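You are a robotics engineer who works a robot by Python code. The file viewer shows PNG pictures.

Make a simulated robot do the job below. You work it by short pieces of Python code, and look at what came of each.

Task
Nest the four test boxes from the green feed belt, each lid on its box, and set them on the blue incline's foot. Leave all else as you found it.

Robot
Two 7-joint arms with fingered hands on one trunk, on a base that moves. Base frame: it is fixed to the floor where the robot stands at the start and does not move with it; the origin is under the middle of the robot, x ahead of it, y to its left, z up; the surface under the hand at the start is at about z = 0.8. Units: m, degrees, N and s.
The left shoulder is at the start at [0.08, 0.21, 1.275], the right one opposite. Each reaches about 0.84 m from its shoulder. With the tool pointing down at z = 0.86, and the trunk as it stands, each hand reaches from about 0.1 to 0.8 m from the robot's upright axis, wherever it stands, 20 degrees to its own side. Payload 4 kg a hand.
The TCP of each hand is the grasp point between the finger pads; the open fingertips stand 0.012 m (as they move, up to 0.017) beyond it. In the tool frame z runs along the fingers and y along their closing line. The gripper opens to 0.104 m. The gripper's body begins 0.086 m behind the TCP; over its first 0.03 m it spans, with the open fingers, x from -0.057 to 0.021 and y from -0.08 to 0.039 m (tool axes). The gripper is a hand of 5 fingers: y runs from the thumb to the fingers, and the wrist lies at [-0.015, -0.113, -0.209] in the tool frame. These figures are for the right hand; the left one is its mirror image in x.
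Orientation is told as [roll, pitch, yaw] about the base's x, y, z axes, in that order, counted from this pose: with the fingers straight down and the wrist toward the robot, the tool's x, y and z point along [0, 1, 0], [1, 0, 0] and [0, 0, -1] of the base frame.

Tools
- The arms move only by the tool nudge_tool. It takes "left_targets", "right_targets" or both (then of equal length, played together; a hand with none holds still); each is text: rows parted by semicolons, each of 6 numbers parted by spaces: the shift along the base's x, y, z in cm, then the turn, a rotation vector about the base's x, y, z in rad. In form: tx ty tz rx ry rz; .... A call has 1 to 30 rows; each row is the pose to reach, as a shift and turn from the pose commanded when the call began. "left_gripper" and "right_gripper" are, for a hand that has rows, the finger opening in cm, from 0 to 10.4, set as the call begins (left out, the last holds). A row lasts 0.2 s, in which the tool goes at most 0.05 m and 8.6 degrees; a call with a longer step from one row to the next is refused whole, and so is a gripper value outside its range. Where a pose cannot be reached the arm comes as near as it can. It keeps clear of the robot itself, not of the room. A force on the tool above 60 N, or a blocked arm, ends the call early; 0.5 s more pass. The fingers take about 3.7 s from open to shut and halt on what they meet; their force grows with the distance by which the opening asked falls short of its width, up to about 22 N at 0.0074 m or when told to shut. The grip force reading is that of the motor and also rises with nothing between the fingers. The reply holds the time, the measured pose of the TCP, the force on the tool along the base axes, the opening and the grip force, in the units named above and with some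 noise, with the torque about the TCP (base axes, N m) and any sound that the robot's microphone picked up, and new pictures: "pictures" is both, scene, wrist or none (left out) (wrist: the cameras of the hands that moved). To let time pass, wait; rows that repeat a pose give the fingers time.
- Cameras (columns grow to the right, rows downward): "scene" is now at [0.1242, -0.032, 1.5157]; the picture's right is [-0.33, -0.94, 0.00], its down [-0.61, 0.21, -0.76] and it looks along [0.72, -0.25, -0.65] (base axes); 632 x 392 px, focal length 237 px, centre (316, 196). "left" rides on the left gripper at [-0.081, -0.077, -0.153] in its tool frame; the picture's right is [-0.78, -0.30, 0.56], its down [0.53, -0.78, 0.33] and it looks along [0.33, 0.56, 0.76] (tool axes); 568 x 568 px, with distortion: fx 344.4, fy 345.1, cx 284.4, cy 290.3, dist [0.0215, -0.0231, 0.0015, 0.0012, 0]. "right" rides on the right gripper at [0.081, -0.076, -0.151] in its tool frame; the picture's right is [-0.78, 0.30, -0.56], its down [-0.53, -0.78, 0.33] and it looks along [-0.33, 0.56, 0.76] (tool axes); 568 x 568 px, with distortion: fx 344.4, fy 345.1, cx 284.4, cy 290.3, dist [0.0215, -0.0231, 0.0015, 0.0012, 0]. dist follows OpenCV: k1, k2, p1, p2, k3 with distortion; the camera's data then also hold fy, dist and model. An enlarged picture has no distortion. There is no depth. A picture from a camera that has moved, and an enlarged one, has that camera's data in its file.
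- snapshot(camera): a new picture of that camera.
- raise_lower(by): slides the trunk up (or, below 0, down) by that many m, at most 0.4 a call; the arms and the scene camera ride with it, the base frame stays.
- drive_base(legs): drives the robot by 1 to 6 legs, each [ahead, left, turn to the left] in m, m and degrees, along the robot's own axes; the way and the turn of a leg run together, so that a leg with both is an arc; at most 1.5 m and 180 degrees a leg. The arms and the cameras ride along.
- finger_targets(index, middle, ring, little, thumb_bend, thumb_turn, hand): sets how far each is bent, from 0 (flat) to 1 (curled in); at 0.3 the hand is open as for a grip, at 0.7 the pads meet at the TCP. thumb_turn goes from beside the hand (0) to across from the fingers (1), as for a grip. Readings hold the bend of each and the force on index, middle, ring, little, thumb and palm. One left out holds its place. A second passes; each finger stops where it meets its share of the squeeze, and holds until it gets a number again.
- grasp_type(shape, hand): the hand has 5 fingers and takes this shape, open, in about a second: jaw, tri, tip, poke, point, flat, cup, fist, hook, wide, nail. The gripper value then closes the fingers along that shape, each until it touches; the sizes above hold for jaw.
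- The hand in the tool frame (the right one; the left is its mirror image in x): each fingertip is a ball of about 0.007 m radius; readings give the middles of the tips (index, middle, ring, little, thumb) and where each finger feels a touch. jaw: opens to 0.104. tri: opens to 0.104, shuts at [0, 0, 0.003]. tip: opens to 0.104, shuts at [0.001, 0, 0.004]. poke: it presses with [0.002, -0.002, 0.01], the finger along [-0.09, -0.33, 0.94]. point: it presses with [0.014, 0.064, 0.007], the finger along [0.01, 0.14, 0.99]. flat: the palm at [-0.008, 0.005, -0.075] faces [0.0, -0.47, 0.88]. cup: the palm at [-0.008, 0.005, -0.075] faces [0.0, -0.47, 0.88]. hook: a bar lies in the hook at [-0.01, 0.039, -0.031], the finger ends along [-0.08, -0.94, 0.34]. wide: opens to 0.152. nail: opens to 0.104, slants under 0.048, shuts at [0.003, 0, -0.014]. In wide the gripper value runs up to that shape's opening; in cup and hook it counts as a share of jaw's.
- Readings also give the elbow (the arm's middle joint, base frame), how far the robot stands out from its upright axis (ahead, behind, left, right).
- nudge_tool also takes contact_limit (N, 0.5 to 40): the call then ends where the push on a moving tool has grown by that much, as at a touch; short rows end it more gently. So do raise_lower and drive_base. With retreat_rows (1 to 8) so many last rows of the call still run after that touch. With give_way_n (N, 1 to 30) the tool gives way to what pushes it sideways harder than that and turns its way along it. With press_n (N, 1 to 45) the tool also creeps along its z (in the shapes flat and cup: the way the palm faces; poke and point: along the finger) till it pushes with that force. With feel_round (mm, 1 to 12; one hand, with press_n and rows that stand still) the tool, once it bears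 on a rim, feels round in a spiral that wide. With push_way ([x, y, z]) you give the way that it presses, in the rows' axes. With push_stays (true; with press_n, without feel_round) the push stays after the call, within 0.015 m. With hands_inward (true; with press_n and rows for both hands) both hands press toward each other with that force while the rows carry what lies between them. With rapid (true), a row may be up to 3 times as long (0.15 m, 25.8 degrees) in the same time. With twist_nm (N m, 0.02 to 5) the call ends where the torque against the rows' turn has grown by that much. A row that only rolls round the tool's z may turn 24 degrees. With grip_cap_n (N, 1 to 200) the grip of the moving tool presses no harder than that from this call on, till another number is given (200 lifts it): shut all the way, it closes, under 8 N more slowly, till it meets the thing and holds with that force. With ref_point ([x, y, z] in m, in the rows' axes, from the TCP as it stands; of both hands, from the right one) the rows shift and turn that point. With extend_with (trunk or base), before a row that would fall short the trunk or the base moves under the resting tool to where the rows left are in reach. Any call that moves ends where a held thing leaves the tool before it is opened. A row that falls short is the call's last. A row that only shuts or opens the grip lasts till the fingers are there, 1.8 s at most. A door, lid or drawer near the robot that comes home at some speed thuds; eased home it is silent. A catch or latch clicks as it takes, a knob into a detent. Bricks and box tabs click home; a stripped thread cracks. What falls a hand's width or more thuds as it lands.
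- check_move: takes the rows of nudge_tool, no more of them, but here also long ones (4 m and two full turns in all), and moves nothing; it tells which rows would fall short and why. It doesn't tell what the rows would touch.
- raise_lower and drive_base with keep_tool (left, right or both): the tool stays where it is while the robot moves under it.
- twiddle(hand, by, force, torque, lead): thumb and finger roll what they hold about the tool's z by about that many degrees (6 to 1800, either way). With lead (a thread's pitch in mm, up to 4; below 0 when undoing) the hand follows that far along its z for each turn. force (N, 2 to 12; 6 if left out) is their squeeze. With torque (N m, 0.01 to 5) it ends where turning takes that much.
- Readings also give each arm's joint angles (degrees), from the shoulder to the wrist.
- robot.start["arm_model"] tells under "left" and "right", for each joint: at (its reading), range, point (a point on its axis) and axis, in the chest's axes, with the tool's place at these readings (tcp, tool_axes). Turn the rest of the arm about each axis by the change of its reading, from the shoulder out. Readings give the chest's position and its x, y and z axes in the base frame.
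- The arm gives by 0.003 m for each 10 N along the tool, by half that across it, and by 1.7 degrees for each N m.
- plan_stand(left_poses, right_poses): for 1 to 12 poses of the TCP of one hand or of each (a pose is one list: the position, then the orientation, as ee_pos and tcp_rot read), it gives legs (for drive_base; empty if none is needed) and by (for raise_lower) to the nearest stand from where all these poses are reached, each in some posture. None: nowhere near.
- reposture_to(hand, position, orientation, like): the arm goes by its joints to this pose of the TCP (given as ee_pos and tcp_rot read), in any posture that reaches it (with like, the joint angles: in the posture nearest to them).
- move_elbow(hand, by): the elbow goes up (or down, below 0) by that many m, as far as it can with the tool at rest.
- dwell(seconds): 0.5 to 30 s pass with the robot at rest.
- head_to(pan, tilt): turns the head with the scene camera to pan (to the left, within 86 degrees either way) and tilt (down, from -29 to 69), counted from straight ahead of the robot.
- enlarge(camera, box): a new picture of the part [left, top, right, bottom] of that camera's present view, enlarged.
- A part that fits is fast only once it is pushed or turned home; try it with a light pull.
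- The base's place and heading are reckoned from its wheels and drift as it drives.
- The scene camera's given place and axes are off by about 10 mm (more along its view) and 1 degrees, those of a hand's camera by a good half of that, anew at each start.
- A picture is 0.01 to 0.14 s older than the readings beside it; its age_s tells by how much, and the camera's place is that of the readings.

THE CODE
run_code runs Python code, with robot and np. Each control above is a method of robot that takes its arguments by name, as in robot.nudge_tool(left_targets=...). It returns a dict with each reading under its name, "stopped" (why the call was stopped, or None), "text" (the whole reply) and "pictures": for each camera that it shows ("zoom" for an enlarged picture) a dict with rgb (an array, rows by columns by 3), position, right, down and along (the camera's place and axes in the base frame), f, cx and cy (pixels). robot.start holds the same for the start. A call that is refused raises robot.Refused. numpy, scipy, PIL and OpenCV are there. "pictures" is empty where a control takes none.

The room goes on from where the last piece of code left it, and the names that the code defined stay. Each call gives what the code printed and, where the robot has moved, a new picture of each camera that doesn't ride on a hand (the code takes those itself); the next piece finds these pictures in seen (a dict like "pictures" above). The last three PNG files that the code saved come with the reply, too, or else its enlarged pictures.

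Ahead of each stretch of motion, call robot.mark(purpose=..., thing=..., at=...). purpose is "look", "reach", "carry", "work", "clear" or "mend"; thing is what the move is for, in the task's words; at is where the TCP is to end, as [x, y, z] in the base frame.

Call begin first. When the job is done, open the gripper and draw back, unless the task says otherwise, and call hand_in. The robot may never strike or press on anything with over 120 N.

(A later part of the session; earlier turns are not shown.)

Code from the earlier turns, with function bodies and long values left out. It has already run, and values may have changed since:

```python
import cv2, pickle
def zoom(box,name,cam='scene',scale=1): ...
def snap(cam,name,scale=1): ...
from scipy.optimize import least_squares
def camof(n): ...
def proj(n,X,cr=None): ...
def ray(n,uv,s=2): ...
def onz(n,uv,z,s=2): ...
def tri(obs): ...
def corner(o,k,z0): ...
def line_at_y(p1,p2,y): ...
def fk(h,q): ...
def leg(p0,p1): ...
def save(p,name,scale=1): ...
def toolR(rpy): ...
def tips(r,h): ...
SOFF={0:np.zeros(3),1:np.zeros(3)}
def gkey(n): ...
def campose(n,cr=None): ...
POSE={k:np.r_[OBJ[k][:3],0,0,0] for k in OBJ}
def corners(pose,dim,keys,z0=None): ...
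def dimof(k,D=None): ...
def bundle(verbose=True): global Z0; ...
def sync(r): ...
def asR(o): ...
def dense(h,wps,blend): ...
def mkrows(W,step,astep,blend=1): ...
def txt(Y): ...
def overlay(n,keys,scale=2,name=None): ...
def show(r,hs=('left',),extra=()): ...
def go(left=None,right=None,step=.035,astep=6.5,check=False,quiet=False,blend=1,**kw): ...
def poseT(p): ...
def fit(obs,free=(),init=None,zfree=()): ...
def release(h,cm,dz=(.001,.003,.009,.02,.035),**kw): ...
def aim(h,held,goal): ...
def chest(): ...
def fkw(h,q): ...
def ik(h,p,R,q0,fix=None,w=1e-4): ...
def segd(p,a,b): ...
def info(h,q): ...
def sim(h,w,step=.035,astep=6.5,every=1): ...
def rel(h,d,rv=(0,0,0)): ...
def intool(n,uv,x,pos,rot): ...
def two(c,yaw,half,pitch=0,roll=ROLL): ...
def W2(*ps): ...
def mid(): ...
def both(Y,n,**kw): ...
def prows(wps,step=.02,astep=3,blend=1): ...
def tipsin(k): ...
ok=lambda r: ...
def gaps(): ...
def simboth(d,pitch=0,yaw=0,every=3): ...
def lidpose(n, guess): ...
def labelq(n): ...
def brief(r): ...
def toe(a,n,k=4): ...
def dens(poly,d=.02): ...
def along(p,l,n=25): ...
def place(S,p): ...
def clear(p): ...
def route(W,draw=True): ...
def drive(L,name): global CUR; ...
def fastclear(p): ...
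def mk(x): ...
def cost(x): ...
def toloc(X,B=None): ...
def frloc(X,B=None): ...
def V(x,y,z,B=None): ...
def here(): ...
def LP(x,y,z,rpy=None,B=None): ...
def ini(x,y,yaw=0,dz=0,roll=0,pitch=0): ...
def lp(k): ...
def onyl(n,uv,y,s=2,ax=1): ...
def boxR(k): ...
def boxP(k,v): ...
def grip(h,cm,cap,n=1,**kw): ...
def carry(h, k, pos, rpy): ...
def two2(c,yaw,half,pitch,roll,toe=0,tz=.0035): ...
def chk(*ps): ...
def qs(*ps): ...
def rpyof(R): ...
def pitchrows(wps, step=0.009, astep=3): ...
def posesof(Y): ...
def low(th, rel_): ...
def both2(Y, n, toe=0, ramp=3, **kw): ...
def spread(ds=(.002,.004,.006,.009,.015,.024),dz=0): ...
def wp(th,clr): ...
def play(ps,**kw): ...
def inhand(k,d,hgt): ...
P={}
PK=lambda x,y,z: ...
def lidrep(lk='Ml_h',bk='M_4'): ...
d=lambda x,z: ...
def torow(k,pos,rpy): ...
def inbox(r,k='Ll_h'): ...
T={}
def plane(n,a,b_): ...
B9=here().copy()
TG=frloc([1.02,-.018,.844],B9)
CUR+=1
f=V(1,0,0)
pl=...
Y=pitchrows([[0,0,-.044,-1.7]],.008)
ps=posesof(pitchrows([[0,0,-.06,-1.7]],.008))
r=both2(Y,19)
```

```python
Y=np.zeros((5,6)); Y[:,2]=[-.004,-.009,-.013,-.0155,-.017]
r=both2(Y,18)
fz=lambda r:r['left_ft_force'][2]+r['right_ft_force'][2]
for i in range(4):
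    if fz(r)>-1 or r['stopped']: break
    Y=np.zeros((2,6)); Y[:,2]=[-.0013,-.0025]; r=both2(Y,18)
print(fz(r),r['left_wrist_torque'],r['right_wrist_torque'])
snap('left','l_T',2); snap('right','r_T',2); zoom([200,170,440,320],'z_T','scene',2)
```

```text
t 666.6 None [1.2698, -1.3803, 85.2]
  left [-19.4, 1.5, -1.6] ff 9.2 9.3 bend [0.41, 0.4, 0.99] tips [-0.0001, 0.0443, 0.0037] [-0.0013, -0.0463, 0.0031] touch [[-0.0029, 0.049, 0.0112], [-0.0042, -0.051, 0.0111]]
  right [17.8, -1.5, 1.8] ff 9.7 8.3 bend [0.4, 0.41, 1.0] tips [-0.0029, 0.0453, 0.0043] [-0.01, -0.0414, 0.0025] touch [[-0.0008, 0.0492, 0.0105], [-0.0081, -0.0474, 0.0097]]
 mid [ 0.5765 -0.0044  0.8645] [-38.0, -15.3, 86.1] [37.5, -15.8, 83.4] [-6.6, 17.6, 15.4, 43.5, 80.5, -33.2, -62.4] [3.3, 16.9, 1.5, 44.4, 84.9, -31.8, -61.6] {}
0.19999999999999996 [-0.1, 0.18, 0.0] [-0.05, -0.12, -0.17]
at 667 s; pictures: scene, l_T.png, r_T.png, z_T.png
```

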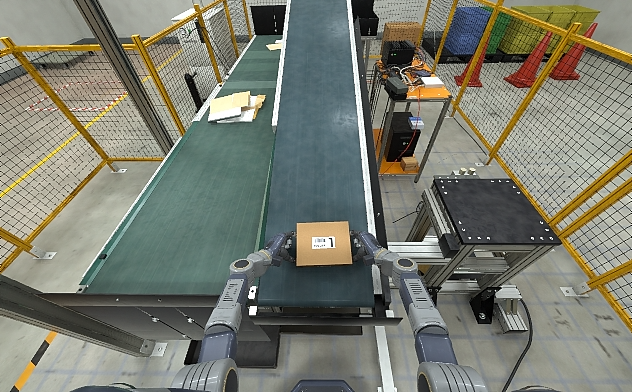

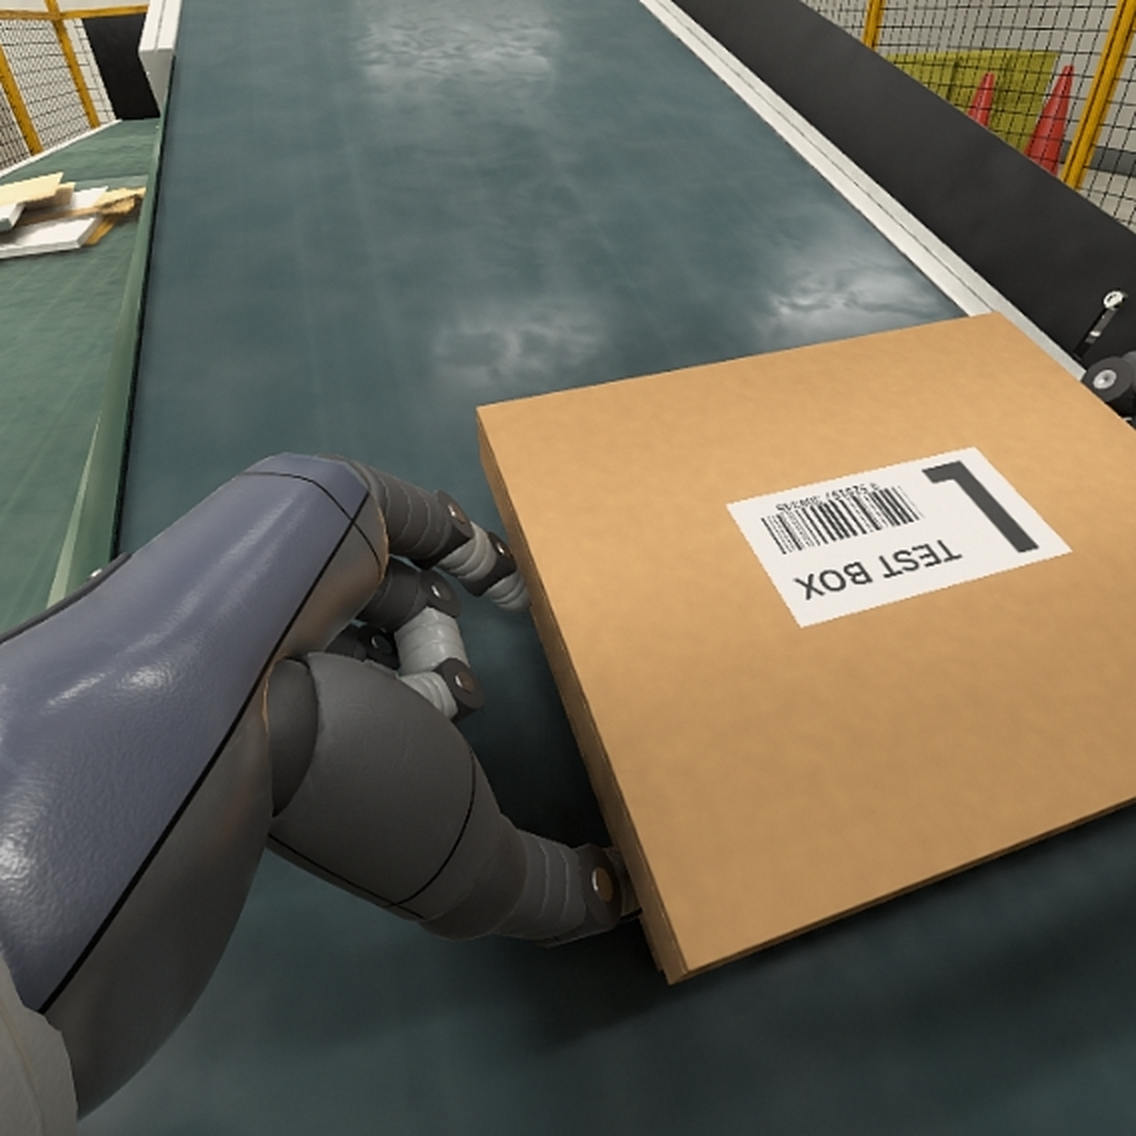

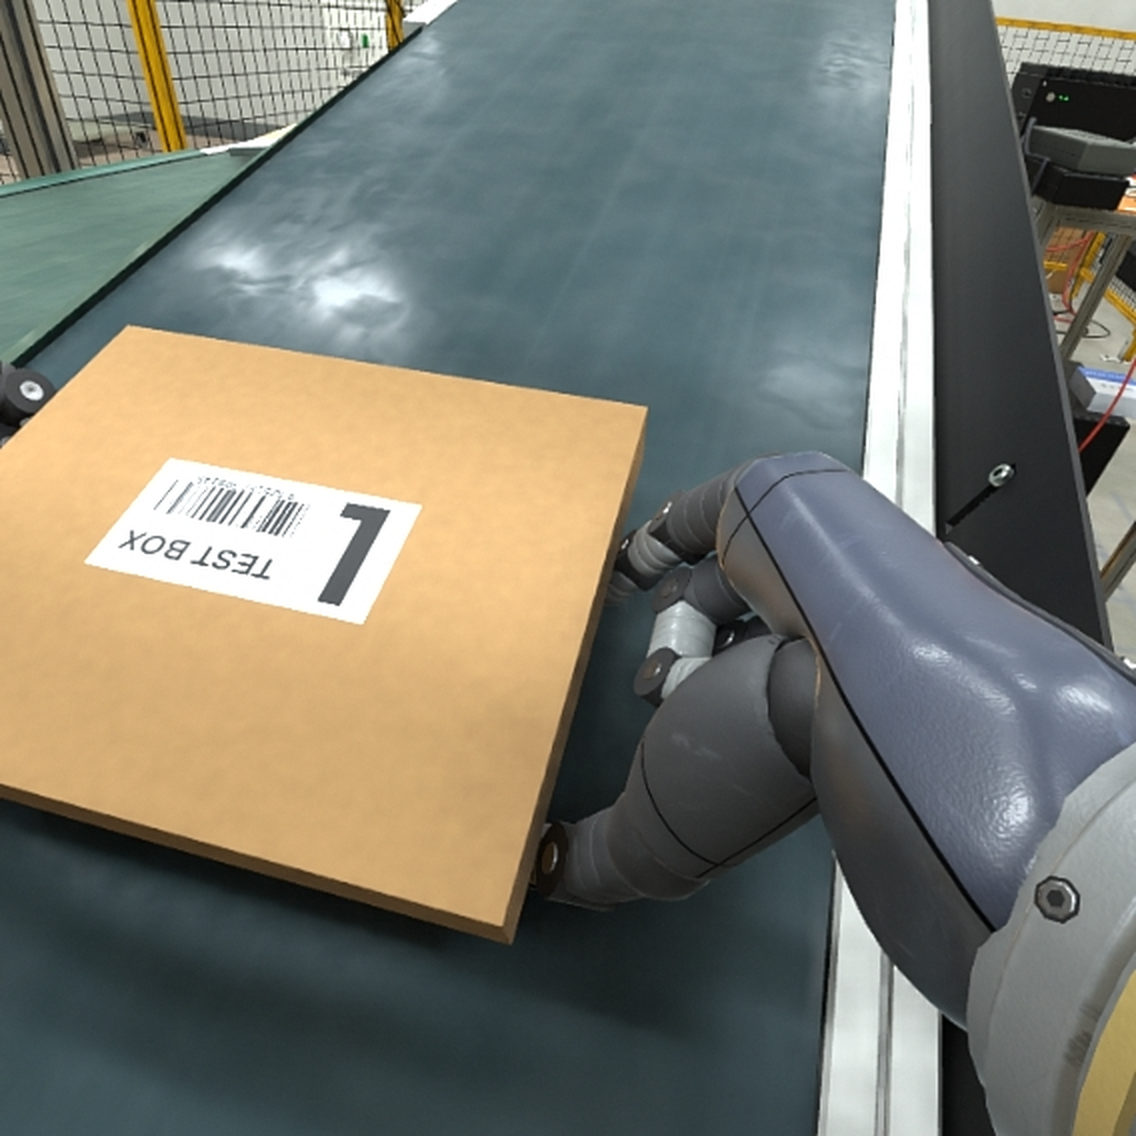

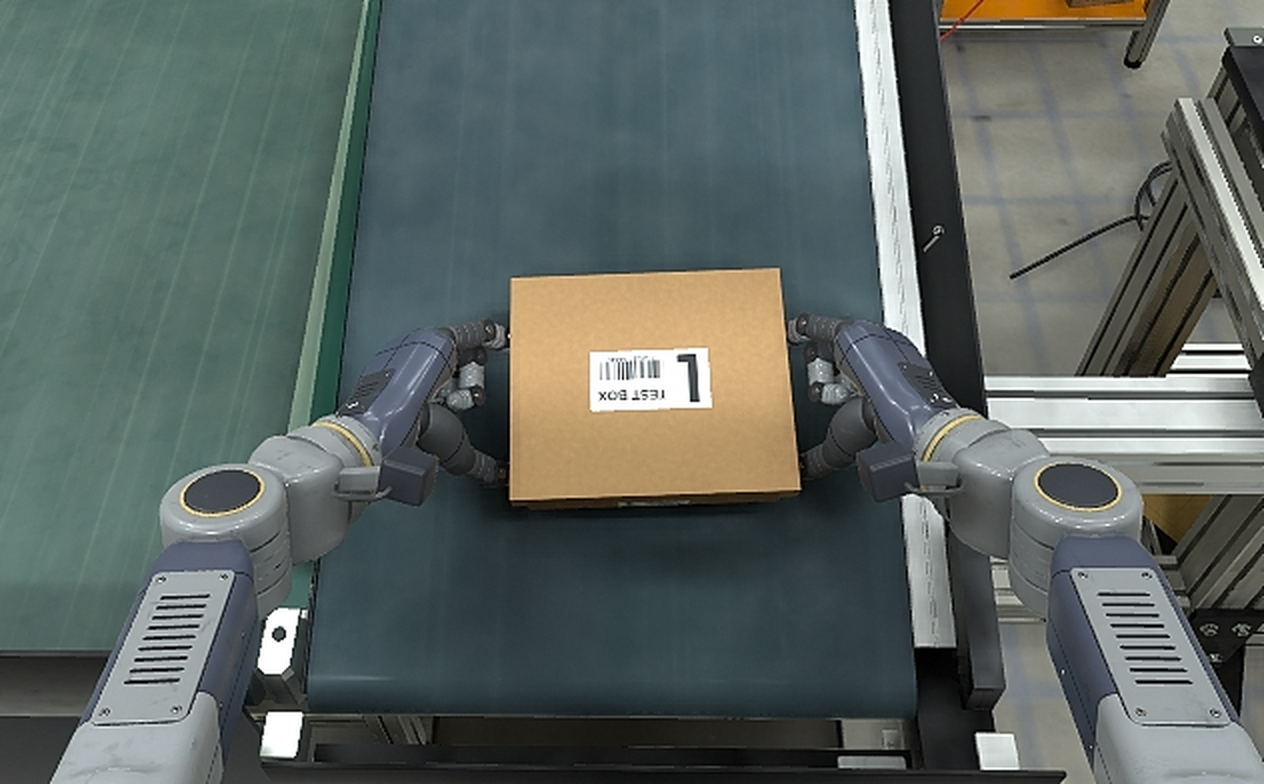

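```python
robot.mark(purpose='clear',thing='the nested test boxes',at=[float(x) for x in LP(.50,.15,1.03)[0]])
YL=np.array([np.r_[V(fw,o,u),0,0,0] for o,u,fw in[(.002,-.0007,0),(.005,-.0007,0),(.009,0,0),(.014,.002,.002),(.020,.007,.005),(.027,.015,.008),(.034,.028,.01),(.039,.05,.008)]])
YR=np.array([np.r_[V(0,-o,u),0,0,0] for o,u in[(.002,0),(.006,0),(.011,0),(.018,.001),(.025,.005),(.032,.013),(.039,.027),(.044,.05)]])
r=robot.nudge_tool(left_targets=txt(YL),right_targets=txt(YR)); sync(r); brief(r)
print({k:v for k,v in r.items() if k not in robot.start and not k.startswith(('left','right'))})
snap('left','l_U',2); snap('right','r_U',2); zoom([270,205,380,285],'z_U','scene',2)
```

```text
t 668.7 None [1.2698, -1.3803, 85.2]
  left [0.2, -0.3, -0.6] ff 0.0 0.0 bend [0.41, 0.41, 0.99] tips [-0.0006, 0.044, 0.0036] [-0.0002, -0.0464, 0.0034] touch [None, None]
  right [0.0, -0.2, -0.2] ff 0.0 0.1 bend [0.4, 0.39, 0.99] tips [0.0002, 0.0448, 0.005] [-0.0003, -0.0448, 0.0027] touch [None, None]
{}
at 669 s; pictures: scene, l_U.png, r_U.png, z_U.png
```

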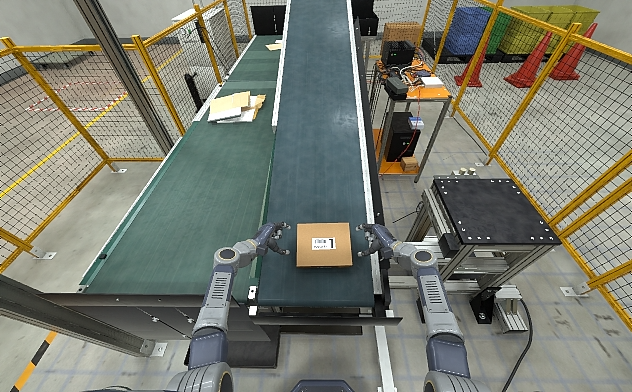

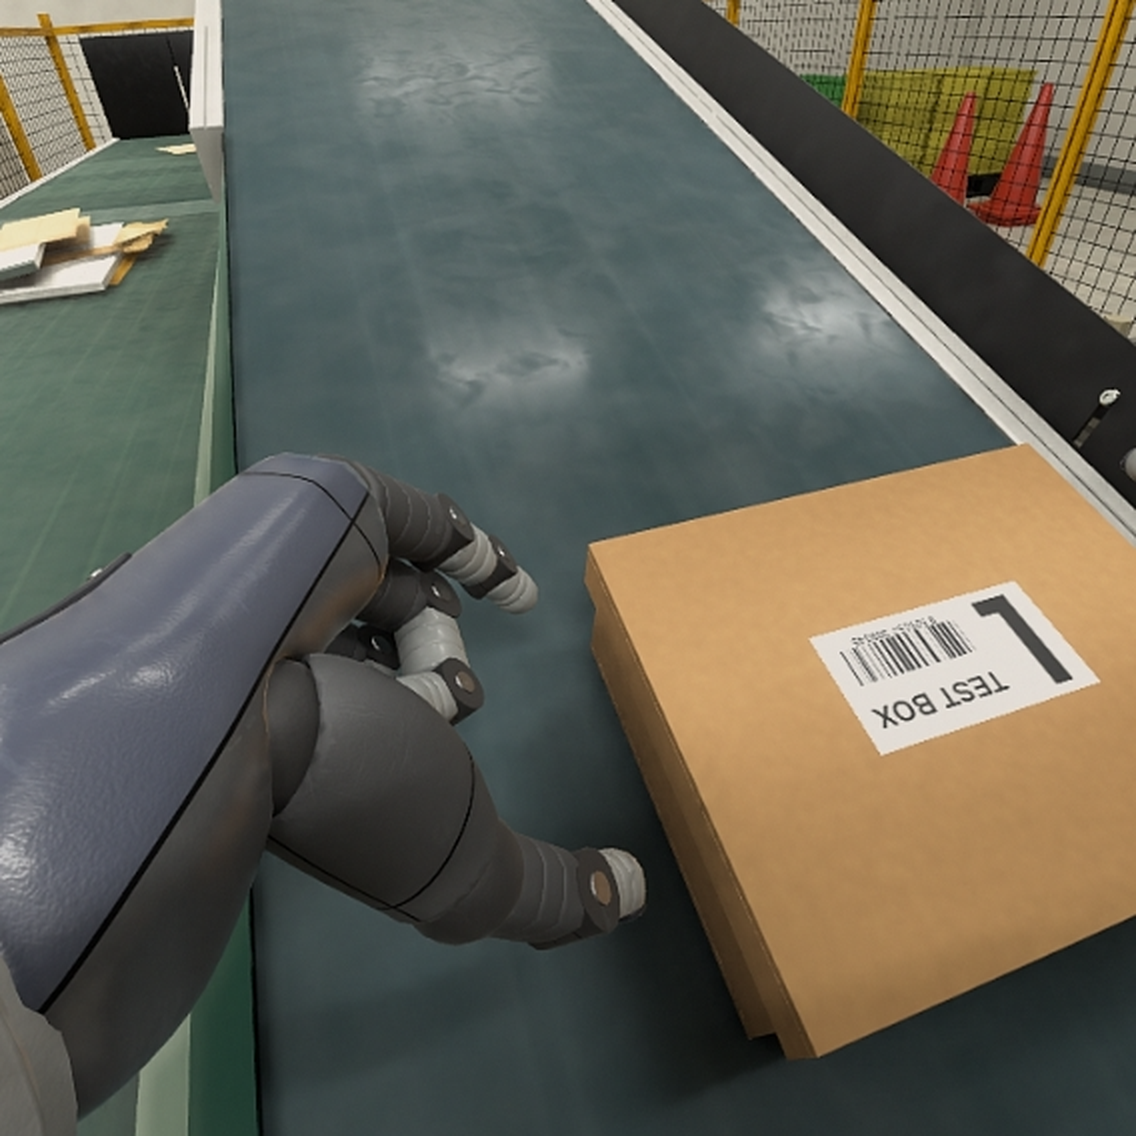

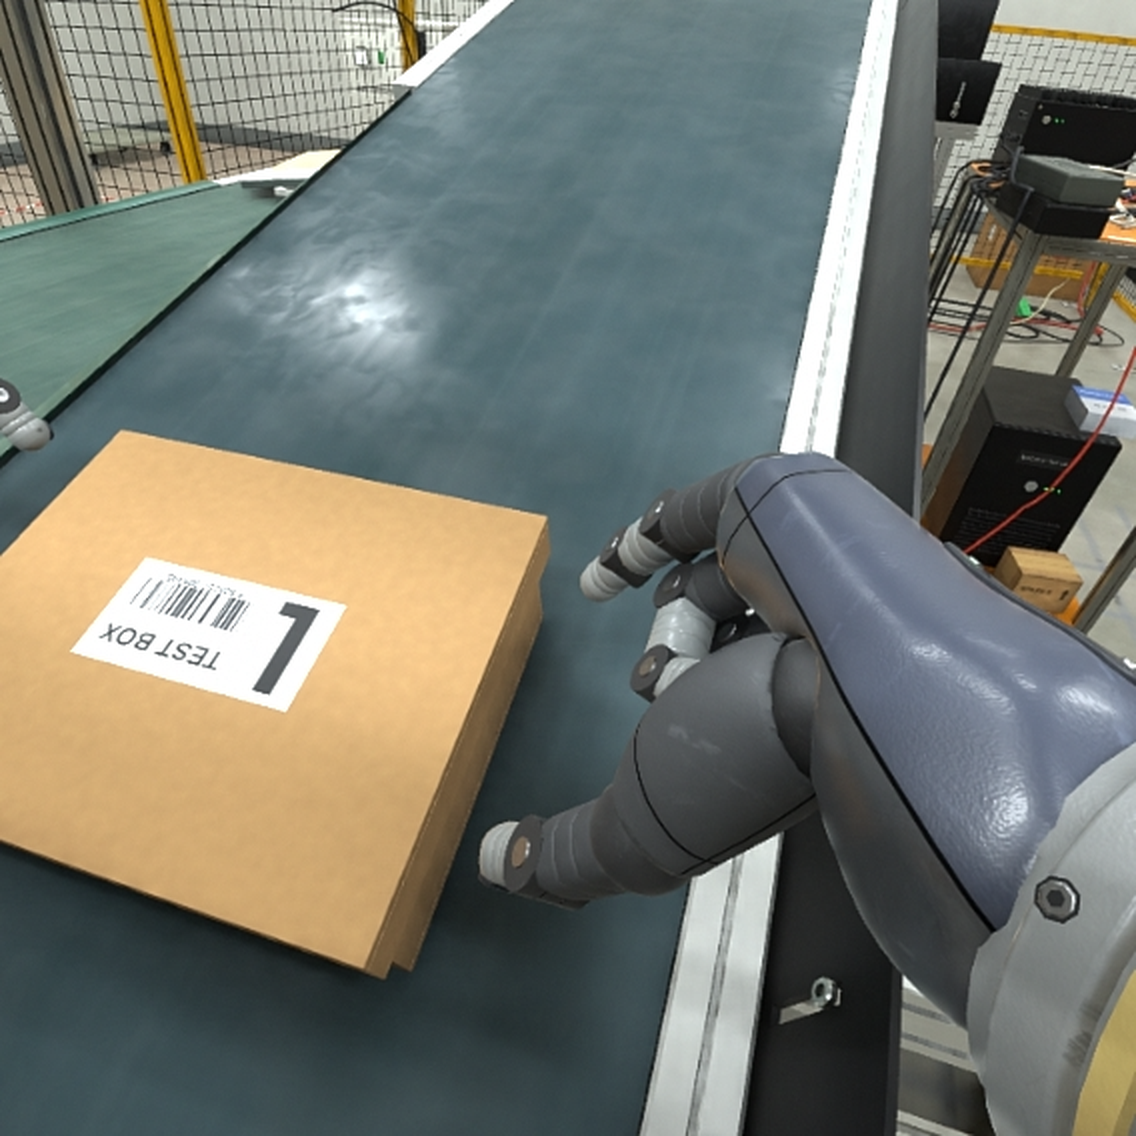

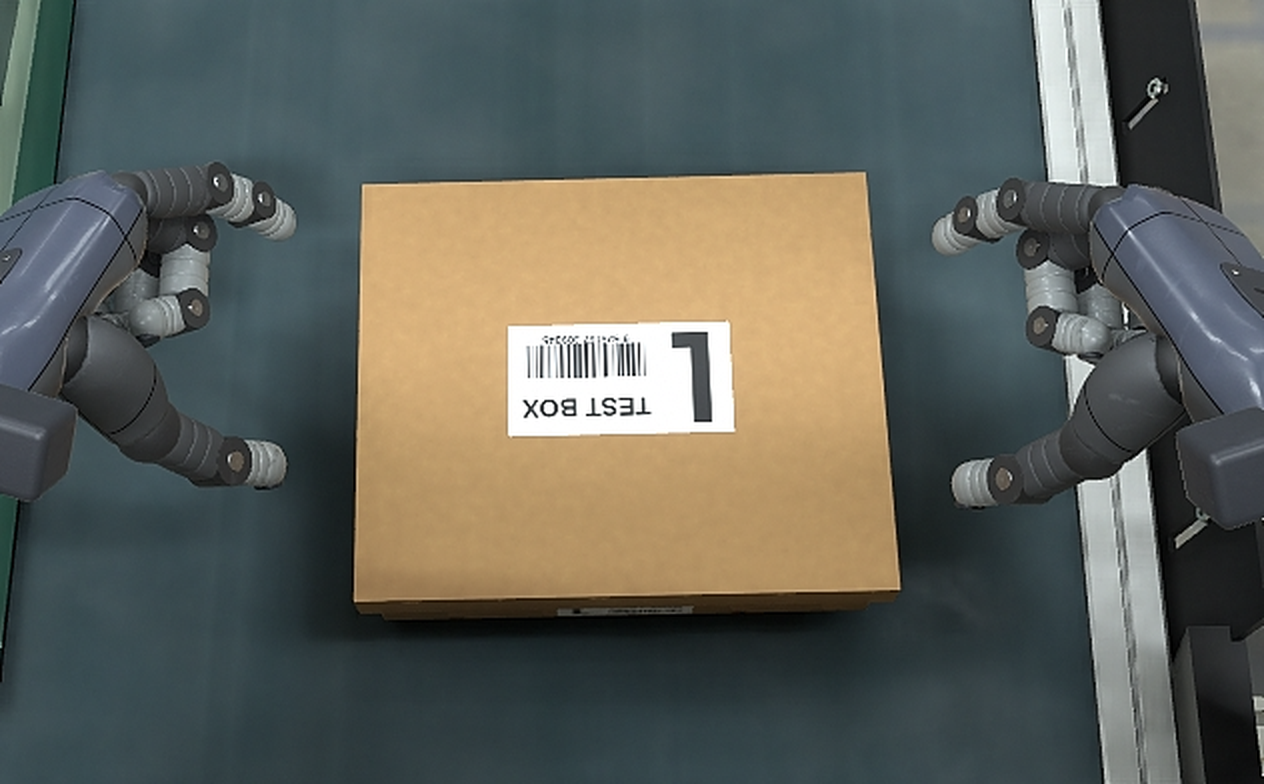

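```python
fit({'Ll_h':{'l_U':{'tFL':(588,545),'tFR':(1028,444),'tNL':(818,1057),'bNL':(787,1060)},'r_U':{'tFL':(121,430),'tFR':(546,516),'tNR':(362,971),'bNR':(385,980)},'z_U':{'tFL':(362,184),'tFR':(865,172),'tNL':(354,601),'tNR':(901,589)}},
     'L_9':{'l_U':{'bNL':(749,1039),'bFL':(590,650)},'r_U':{'bNR':(412,972),'bFR':(543,622)},'z_U':{'bNL':(385,620),'bNR':(865,609)}}},free=['Ll_h','L_9'],init={'Ll_h':ini(.575,-.007,1,.88,0,-16),'L_9':ini(.587,-.007,1,.838,0,-16)})
lidrep('Ll_h','L_9'); lp('L_9')
r=go(left=[rel('left',V(-.01,.01,.06)),rel('left',V(-.10,.03,.13))],right=[rel('right',V(-.01,-.005,.06)),rel('right',V(-.095,-.02,.13))],left_gripper=10.4,right_gripper=10.4,step=.025)
def lab(n):
    im=P[n]['rgb'].astype(float); m=(im.min(2)>200).astype(np.uint8); m[:140]=0; m[240:]=0; m[:,:230]=0; m[:,390:]=0
    c=max(cv2.findContours(m,cv2.RETR_EXTERNAL,cv2.CHAIN_APPROX_NONE)[0],key=cv2.contourArea); M=cv2.moments(cv2.convexHull(c)); return round(M['m10']/M['m00'],2),round(M['m01']/M['m00'],2)
zoom([270,205,380,285],'z_V','scene',2)
r=robot.dwell(seconds=5)
zoom([270,205,380,285],'z_W','scene',2); print(lab('z_U'),lab('z_V'),lab('z_W'))
snap('scene','s_W',2); snap('left','l_W',2)
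```

```text
[('Ll_h', 'l_U', 1.3), ('Ll_h', 'r_U', 1.0), ('Ll_h', 'z_U', 1.0), ('L_9', 'l_U', 2.1), ('L_9', 'r_U', 1.6), ('L_9', 'z_U', 2.8)]
Ll_h [ 1.3266 -0.8081  0.8804] rpy [ -0.52 -15.94  85.84] sd [0.0007 0.0006 0.0007] [0.18 0.31 0.09]
L_9 [ 1.3277 -0.7946  0.8368] rpy [  0.09 -14.09  85.96] sd [0.0008 0.0007 0.001 ] [0.5  0.57 0.15]
centre [-0.0026  0.0003  0.0457]
FL [  1.6   4.2 -14.8]
FR [  1.1  -4.  -12.7]
NL [ -6.3   4.5 -19.7]
NR [ -6.7  -3.7 -17.7]
L_9 local [ 0.5885 -0.0087  0.8368] roll,pitch,yaw [  0.09 -14.09   0.76]
t 671.7 stopped None base [1.2698, -1.3803, 85.2] chest [1.2651, -1.3786, 1.4055]
left {'ee_pos': [1.1632, -0.8866, 1.0429], 'tcp_rot': [-38.4, -15.4, 85.2], 'ft_force': [0.0, 0.6, 0.4], 'wrist_torque': [0.02, -0.04, 0.0], 'finger_gap': 0.0995, 'finger_force': 0.0, 'shape': 'tip', 'bend': [0.3, 0.93, 0.95, 0.96, 0.33, 0.97], 'finger forces': [0.0, 0.0, 0.0, 0.0, 0.0, 0.0], 'fingertips': [[0.0002, 0.0595, 0.0017], [0.009, -0.003, -0.0468], [0.0247, -0.0065, -0.055], [0.0365, -0.0089, -0.0615], [-0.0003, -0.0588, 0.0022]], 'joint angles': [1.7, -2.9, 14.6, 99.5, 54.1, -58.2, -20.7], 'elbow': [1.067, -1.318, 1.1099], "joints allow a turn about the tool's z of": [170.0, -110.0]}
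right {'ee_pos': [1.4599, -0.9149, 1.045], 'tcp_rot': [38.0, -15.7, 84.7], 'ft_force': [0.6, -0.6, 0.4], 'wrist_torque': [-0.03, -0.02, 0.04], 'finger_gap': 0.0982, 'finger_force': 0.1, 'shape': 'tip', 'bend': [0.3, 0.93, 0.95, 0.96, 0.34, 0.97], 'finger forces': [0.1, 0.0, 0.1, 0.0, 0.0, 0.0], 'fingertips': [[0.0, 0.0598, 0.0026], [-0.0089, -0.004, -0.0465], [-0.0251, -0.0066, -0.0555], [-0.037, -0.0082, -0.0619], [0.0006, -0.0589, 0.0016]], 'joint angles': [15.3, -2.7, 3.2, 99.7, 54.3, -60.1, -22.4], 'elbow': [1.4692, -1.3491, 1.1081], "joints allow a turn about the tool's z of": [110.0, -170.0]}
(309.64, 189.1) (309.65, 189.0) (309.63, 189.03)
at 677 s; pictures: scene, z_W.png, s_W.png, l_W.png
```

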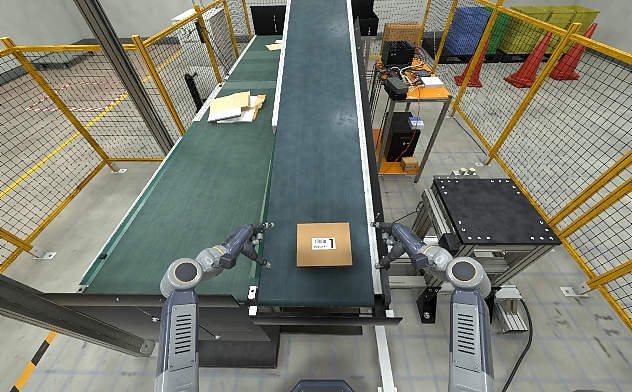

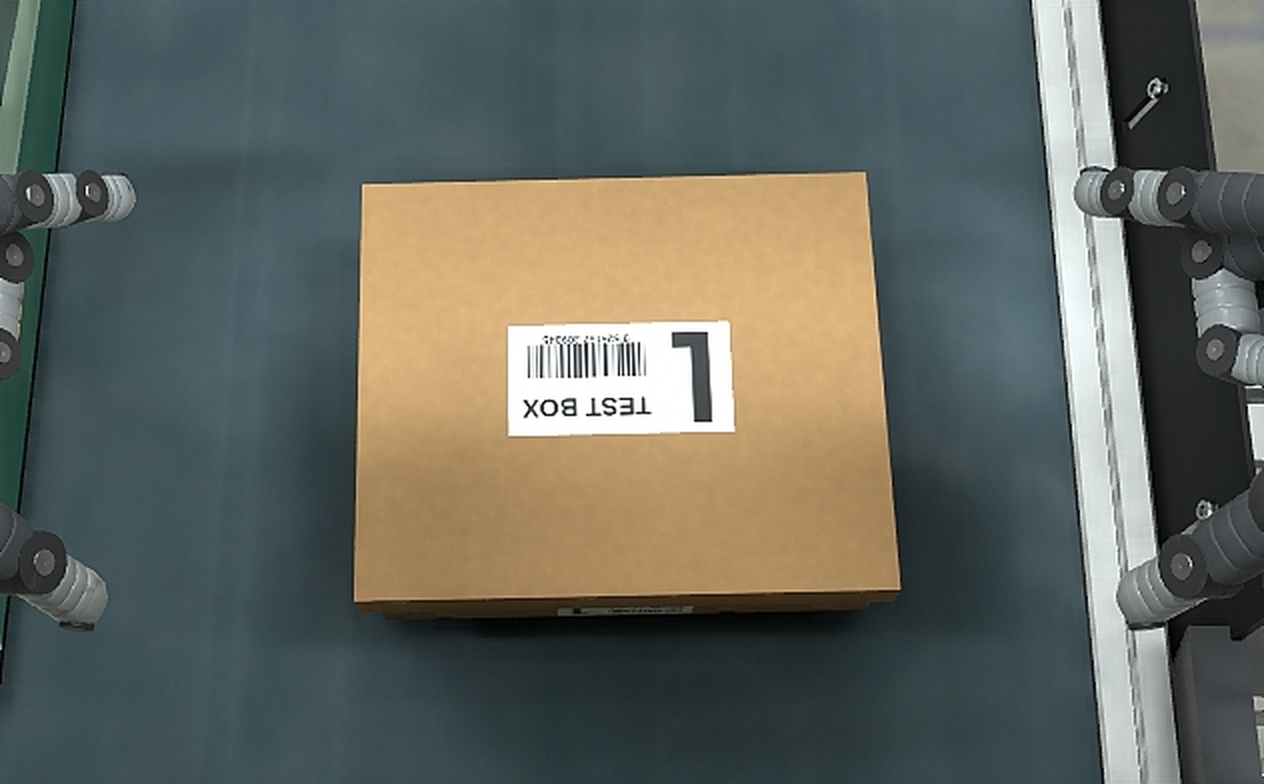

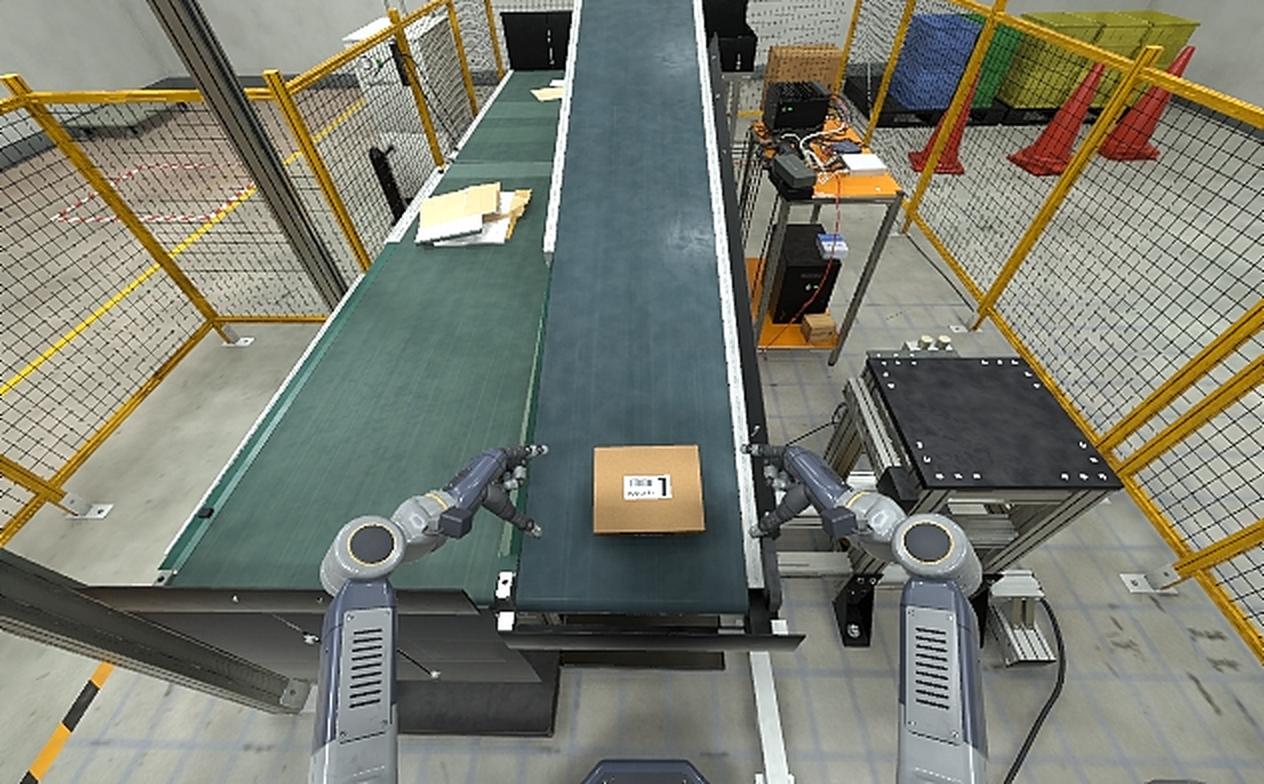

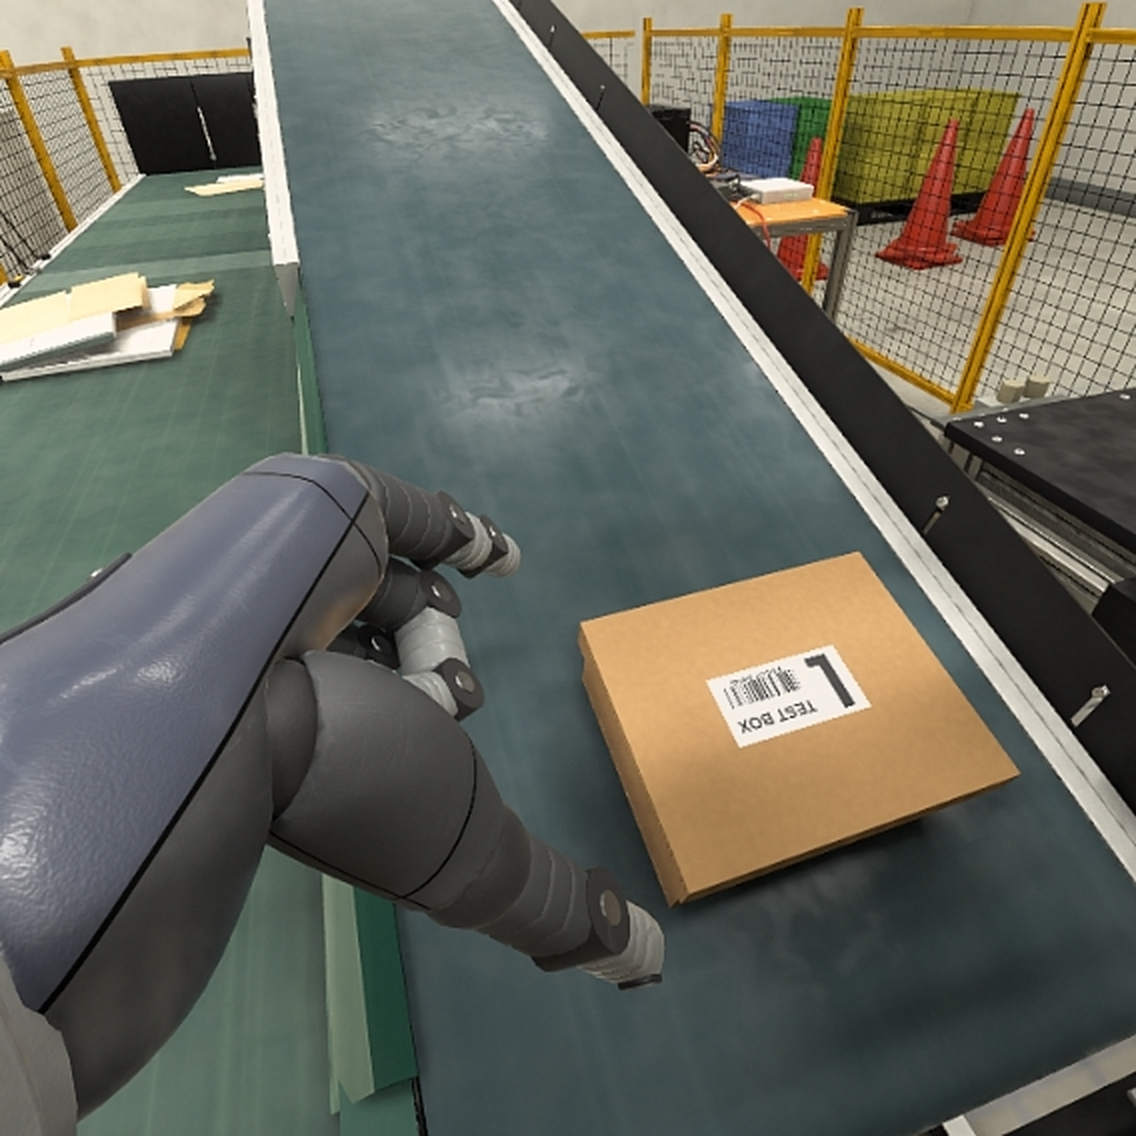

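```python
q=POSE['Ll_h'].copy(); Rb=boxR('Ll_h')
ob={'l_U':{'bNL':(749,1039),'bFL':(590,650)},'r_U':{'bNR':(412,972),'bFR':(543,622)},'z_U':{'bNL':(385,620),'bNR':(865,609)}}
def res(v):
    c=boxP('Ll_h',v); p=q.copy(); p[[0,1,3]]=c
    return np.concatenate([(proj(n,corners(p,dimof('L_9'),d))*2-np.array(list(d.values()))).ravel() for n,d in ob.items()])
s=least_squares(res,[0,0,-.0445],x_scale=.001); print(s.x.round(4),s.fun.round(1))
```

```text
[ 0.0011  0.     -0.0462] [-3.7  0.8 -1.2 -1.7  1.9  3.1  1.4 -3.1 -1.4  0.8  2.6  0.9]
at 677 s; pictures: none, as the robot has not moved
```

Request:
hand_in()

```text
Handed in.
```

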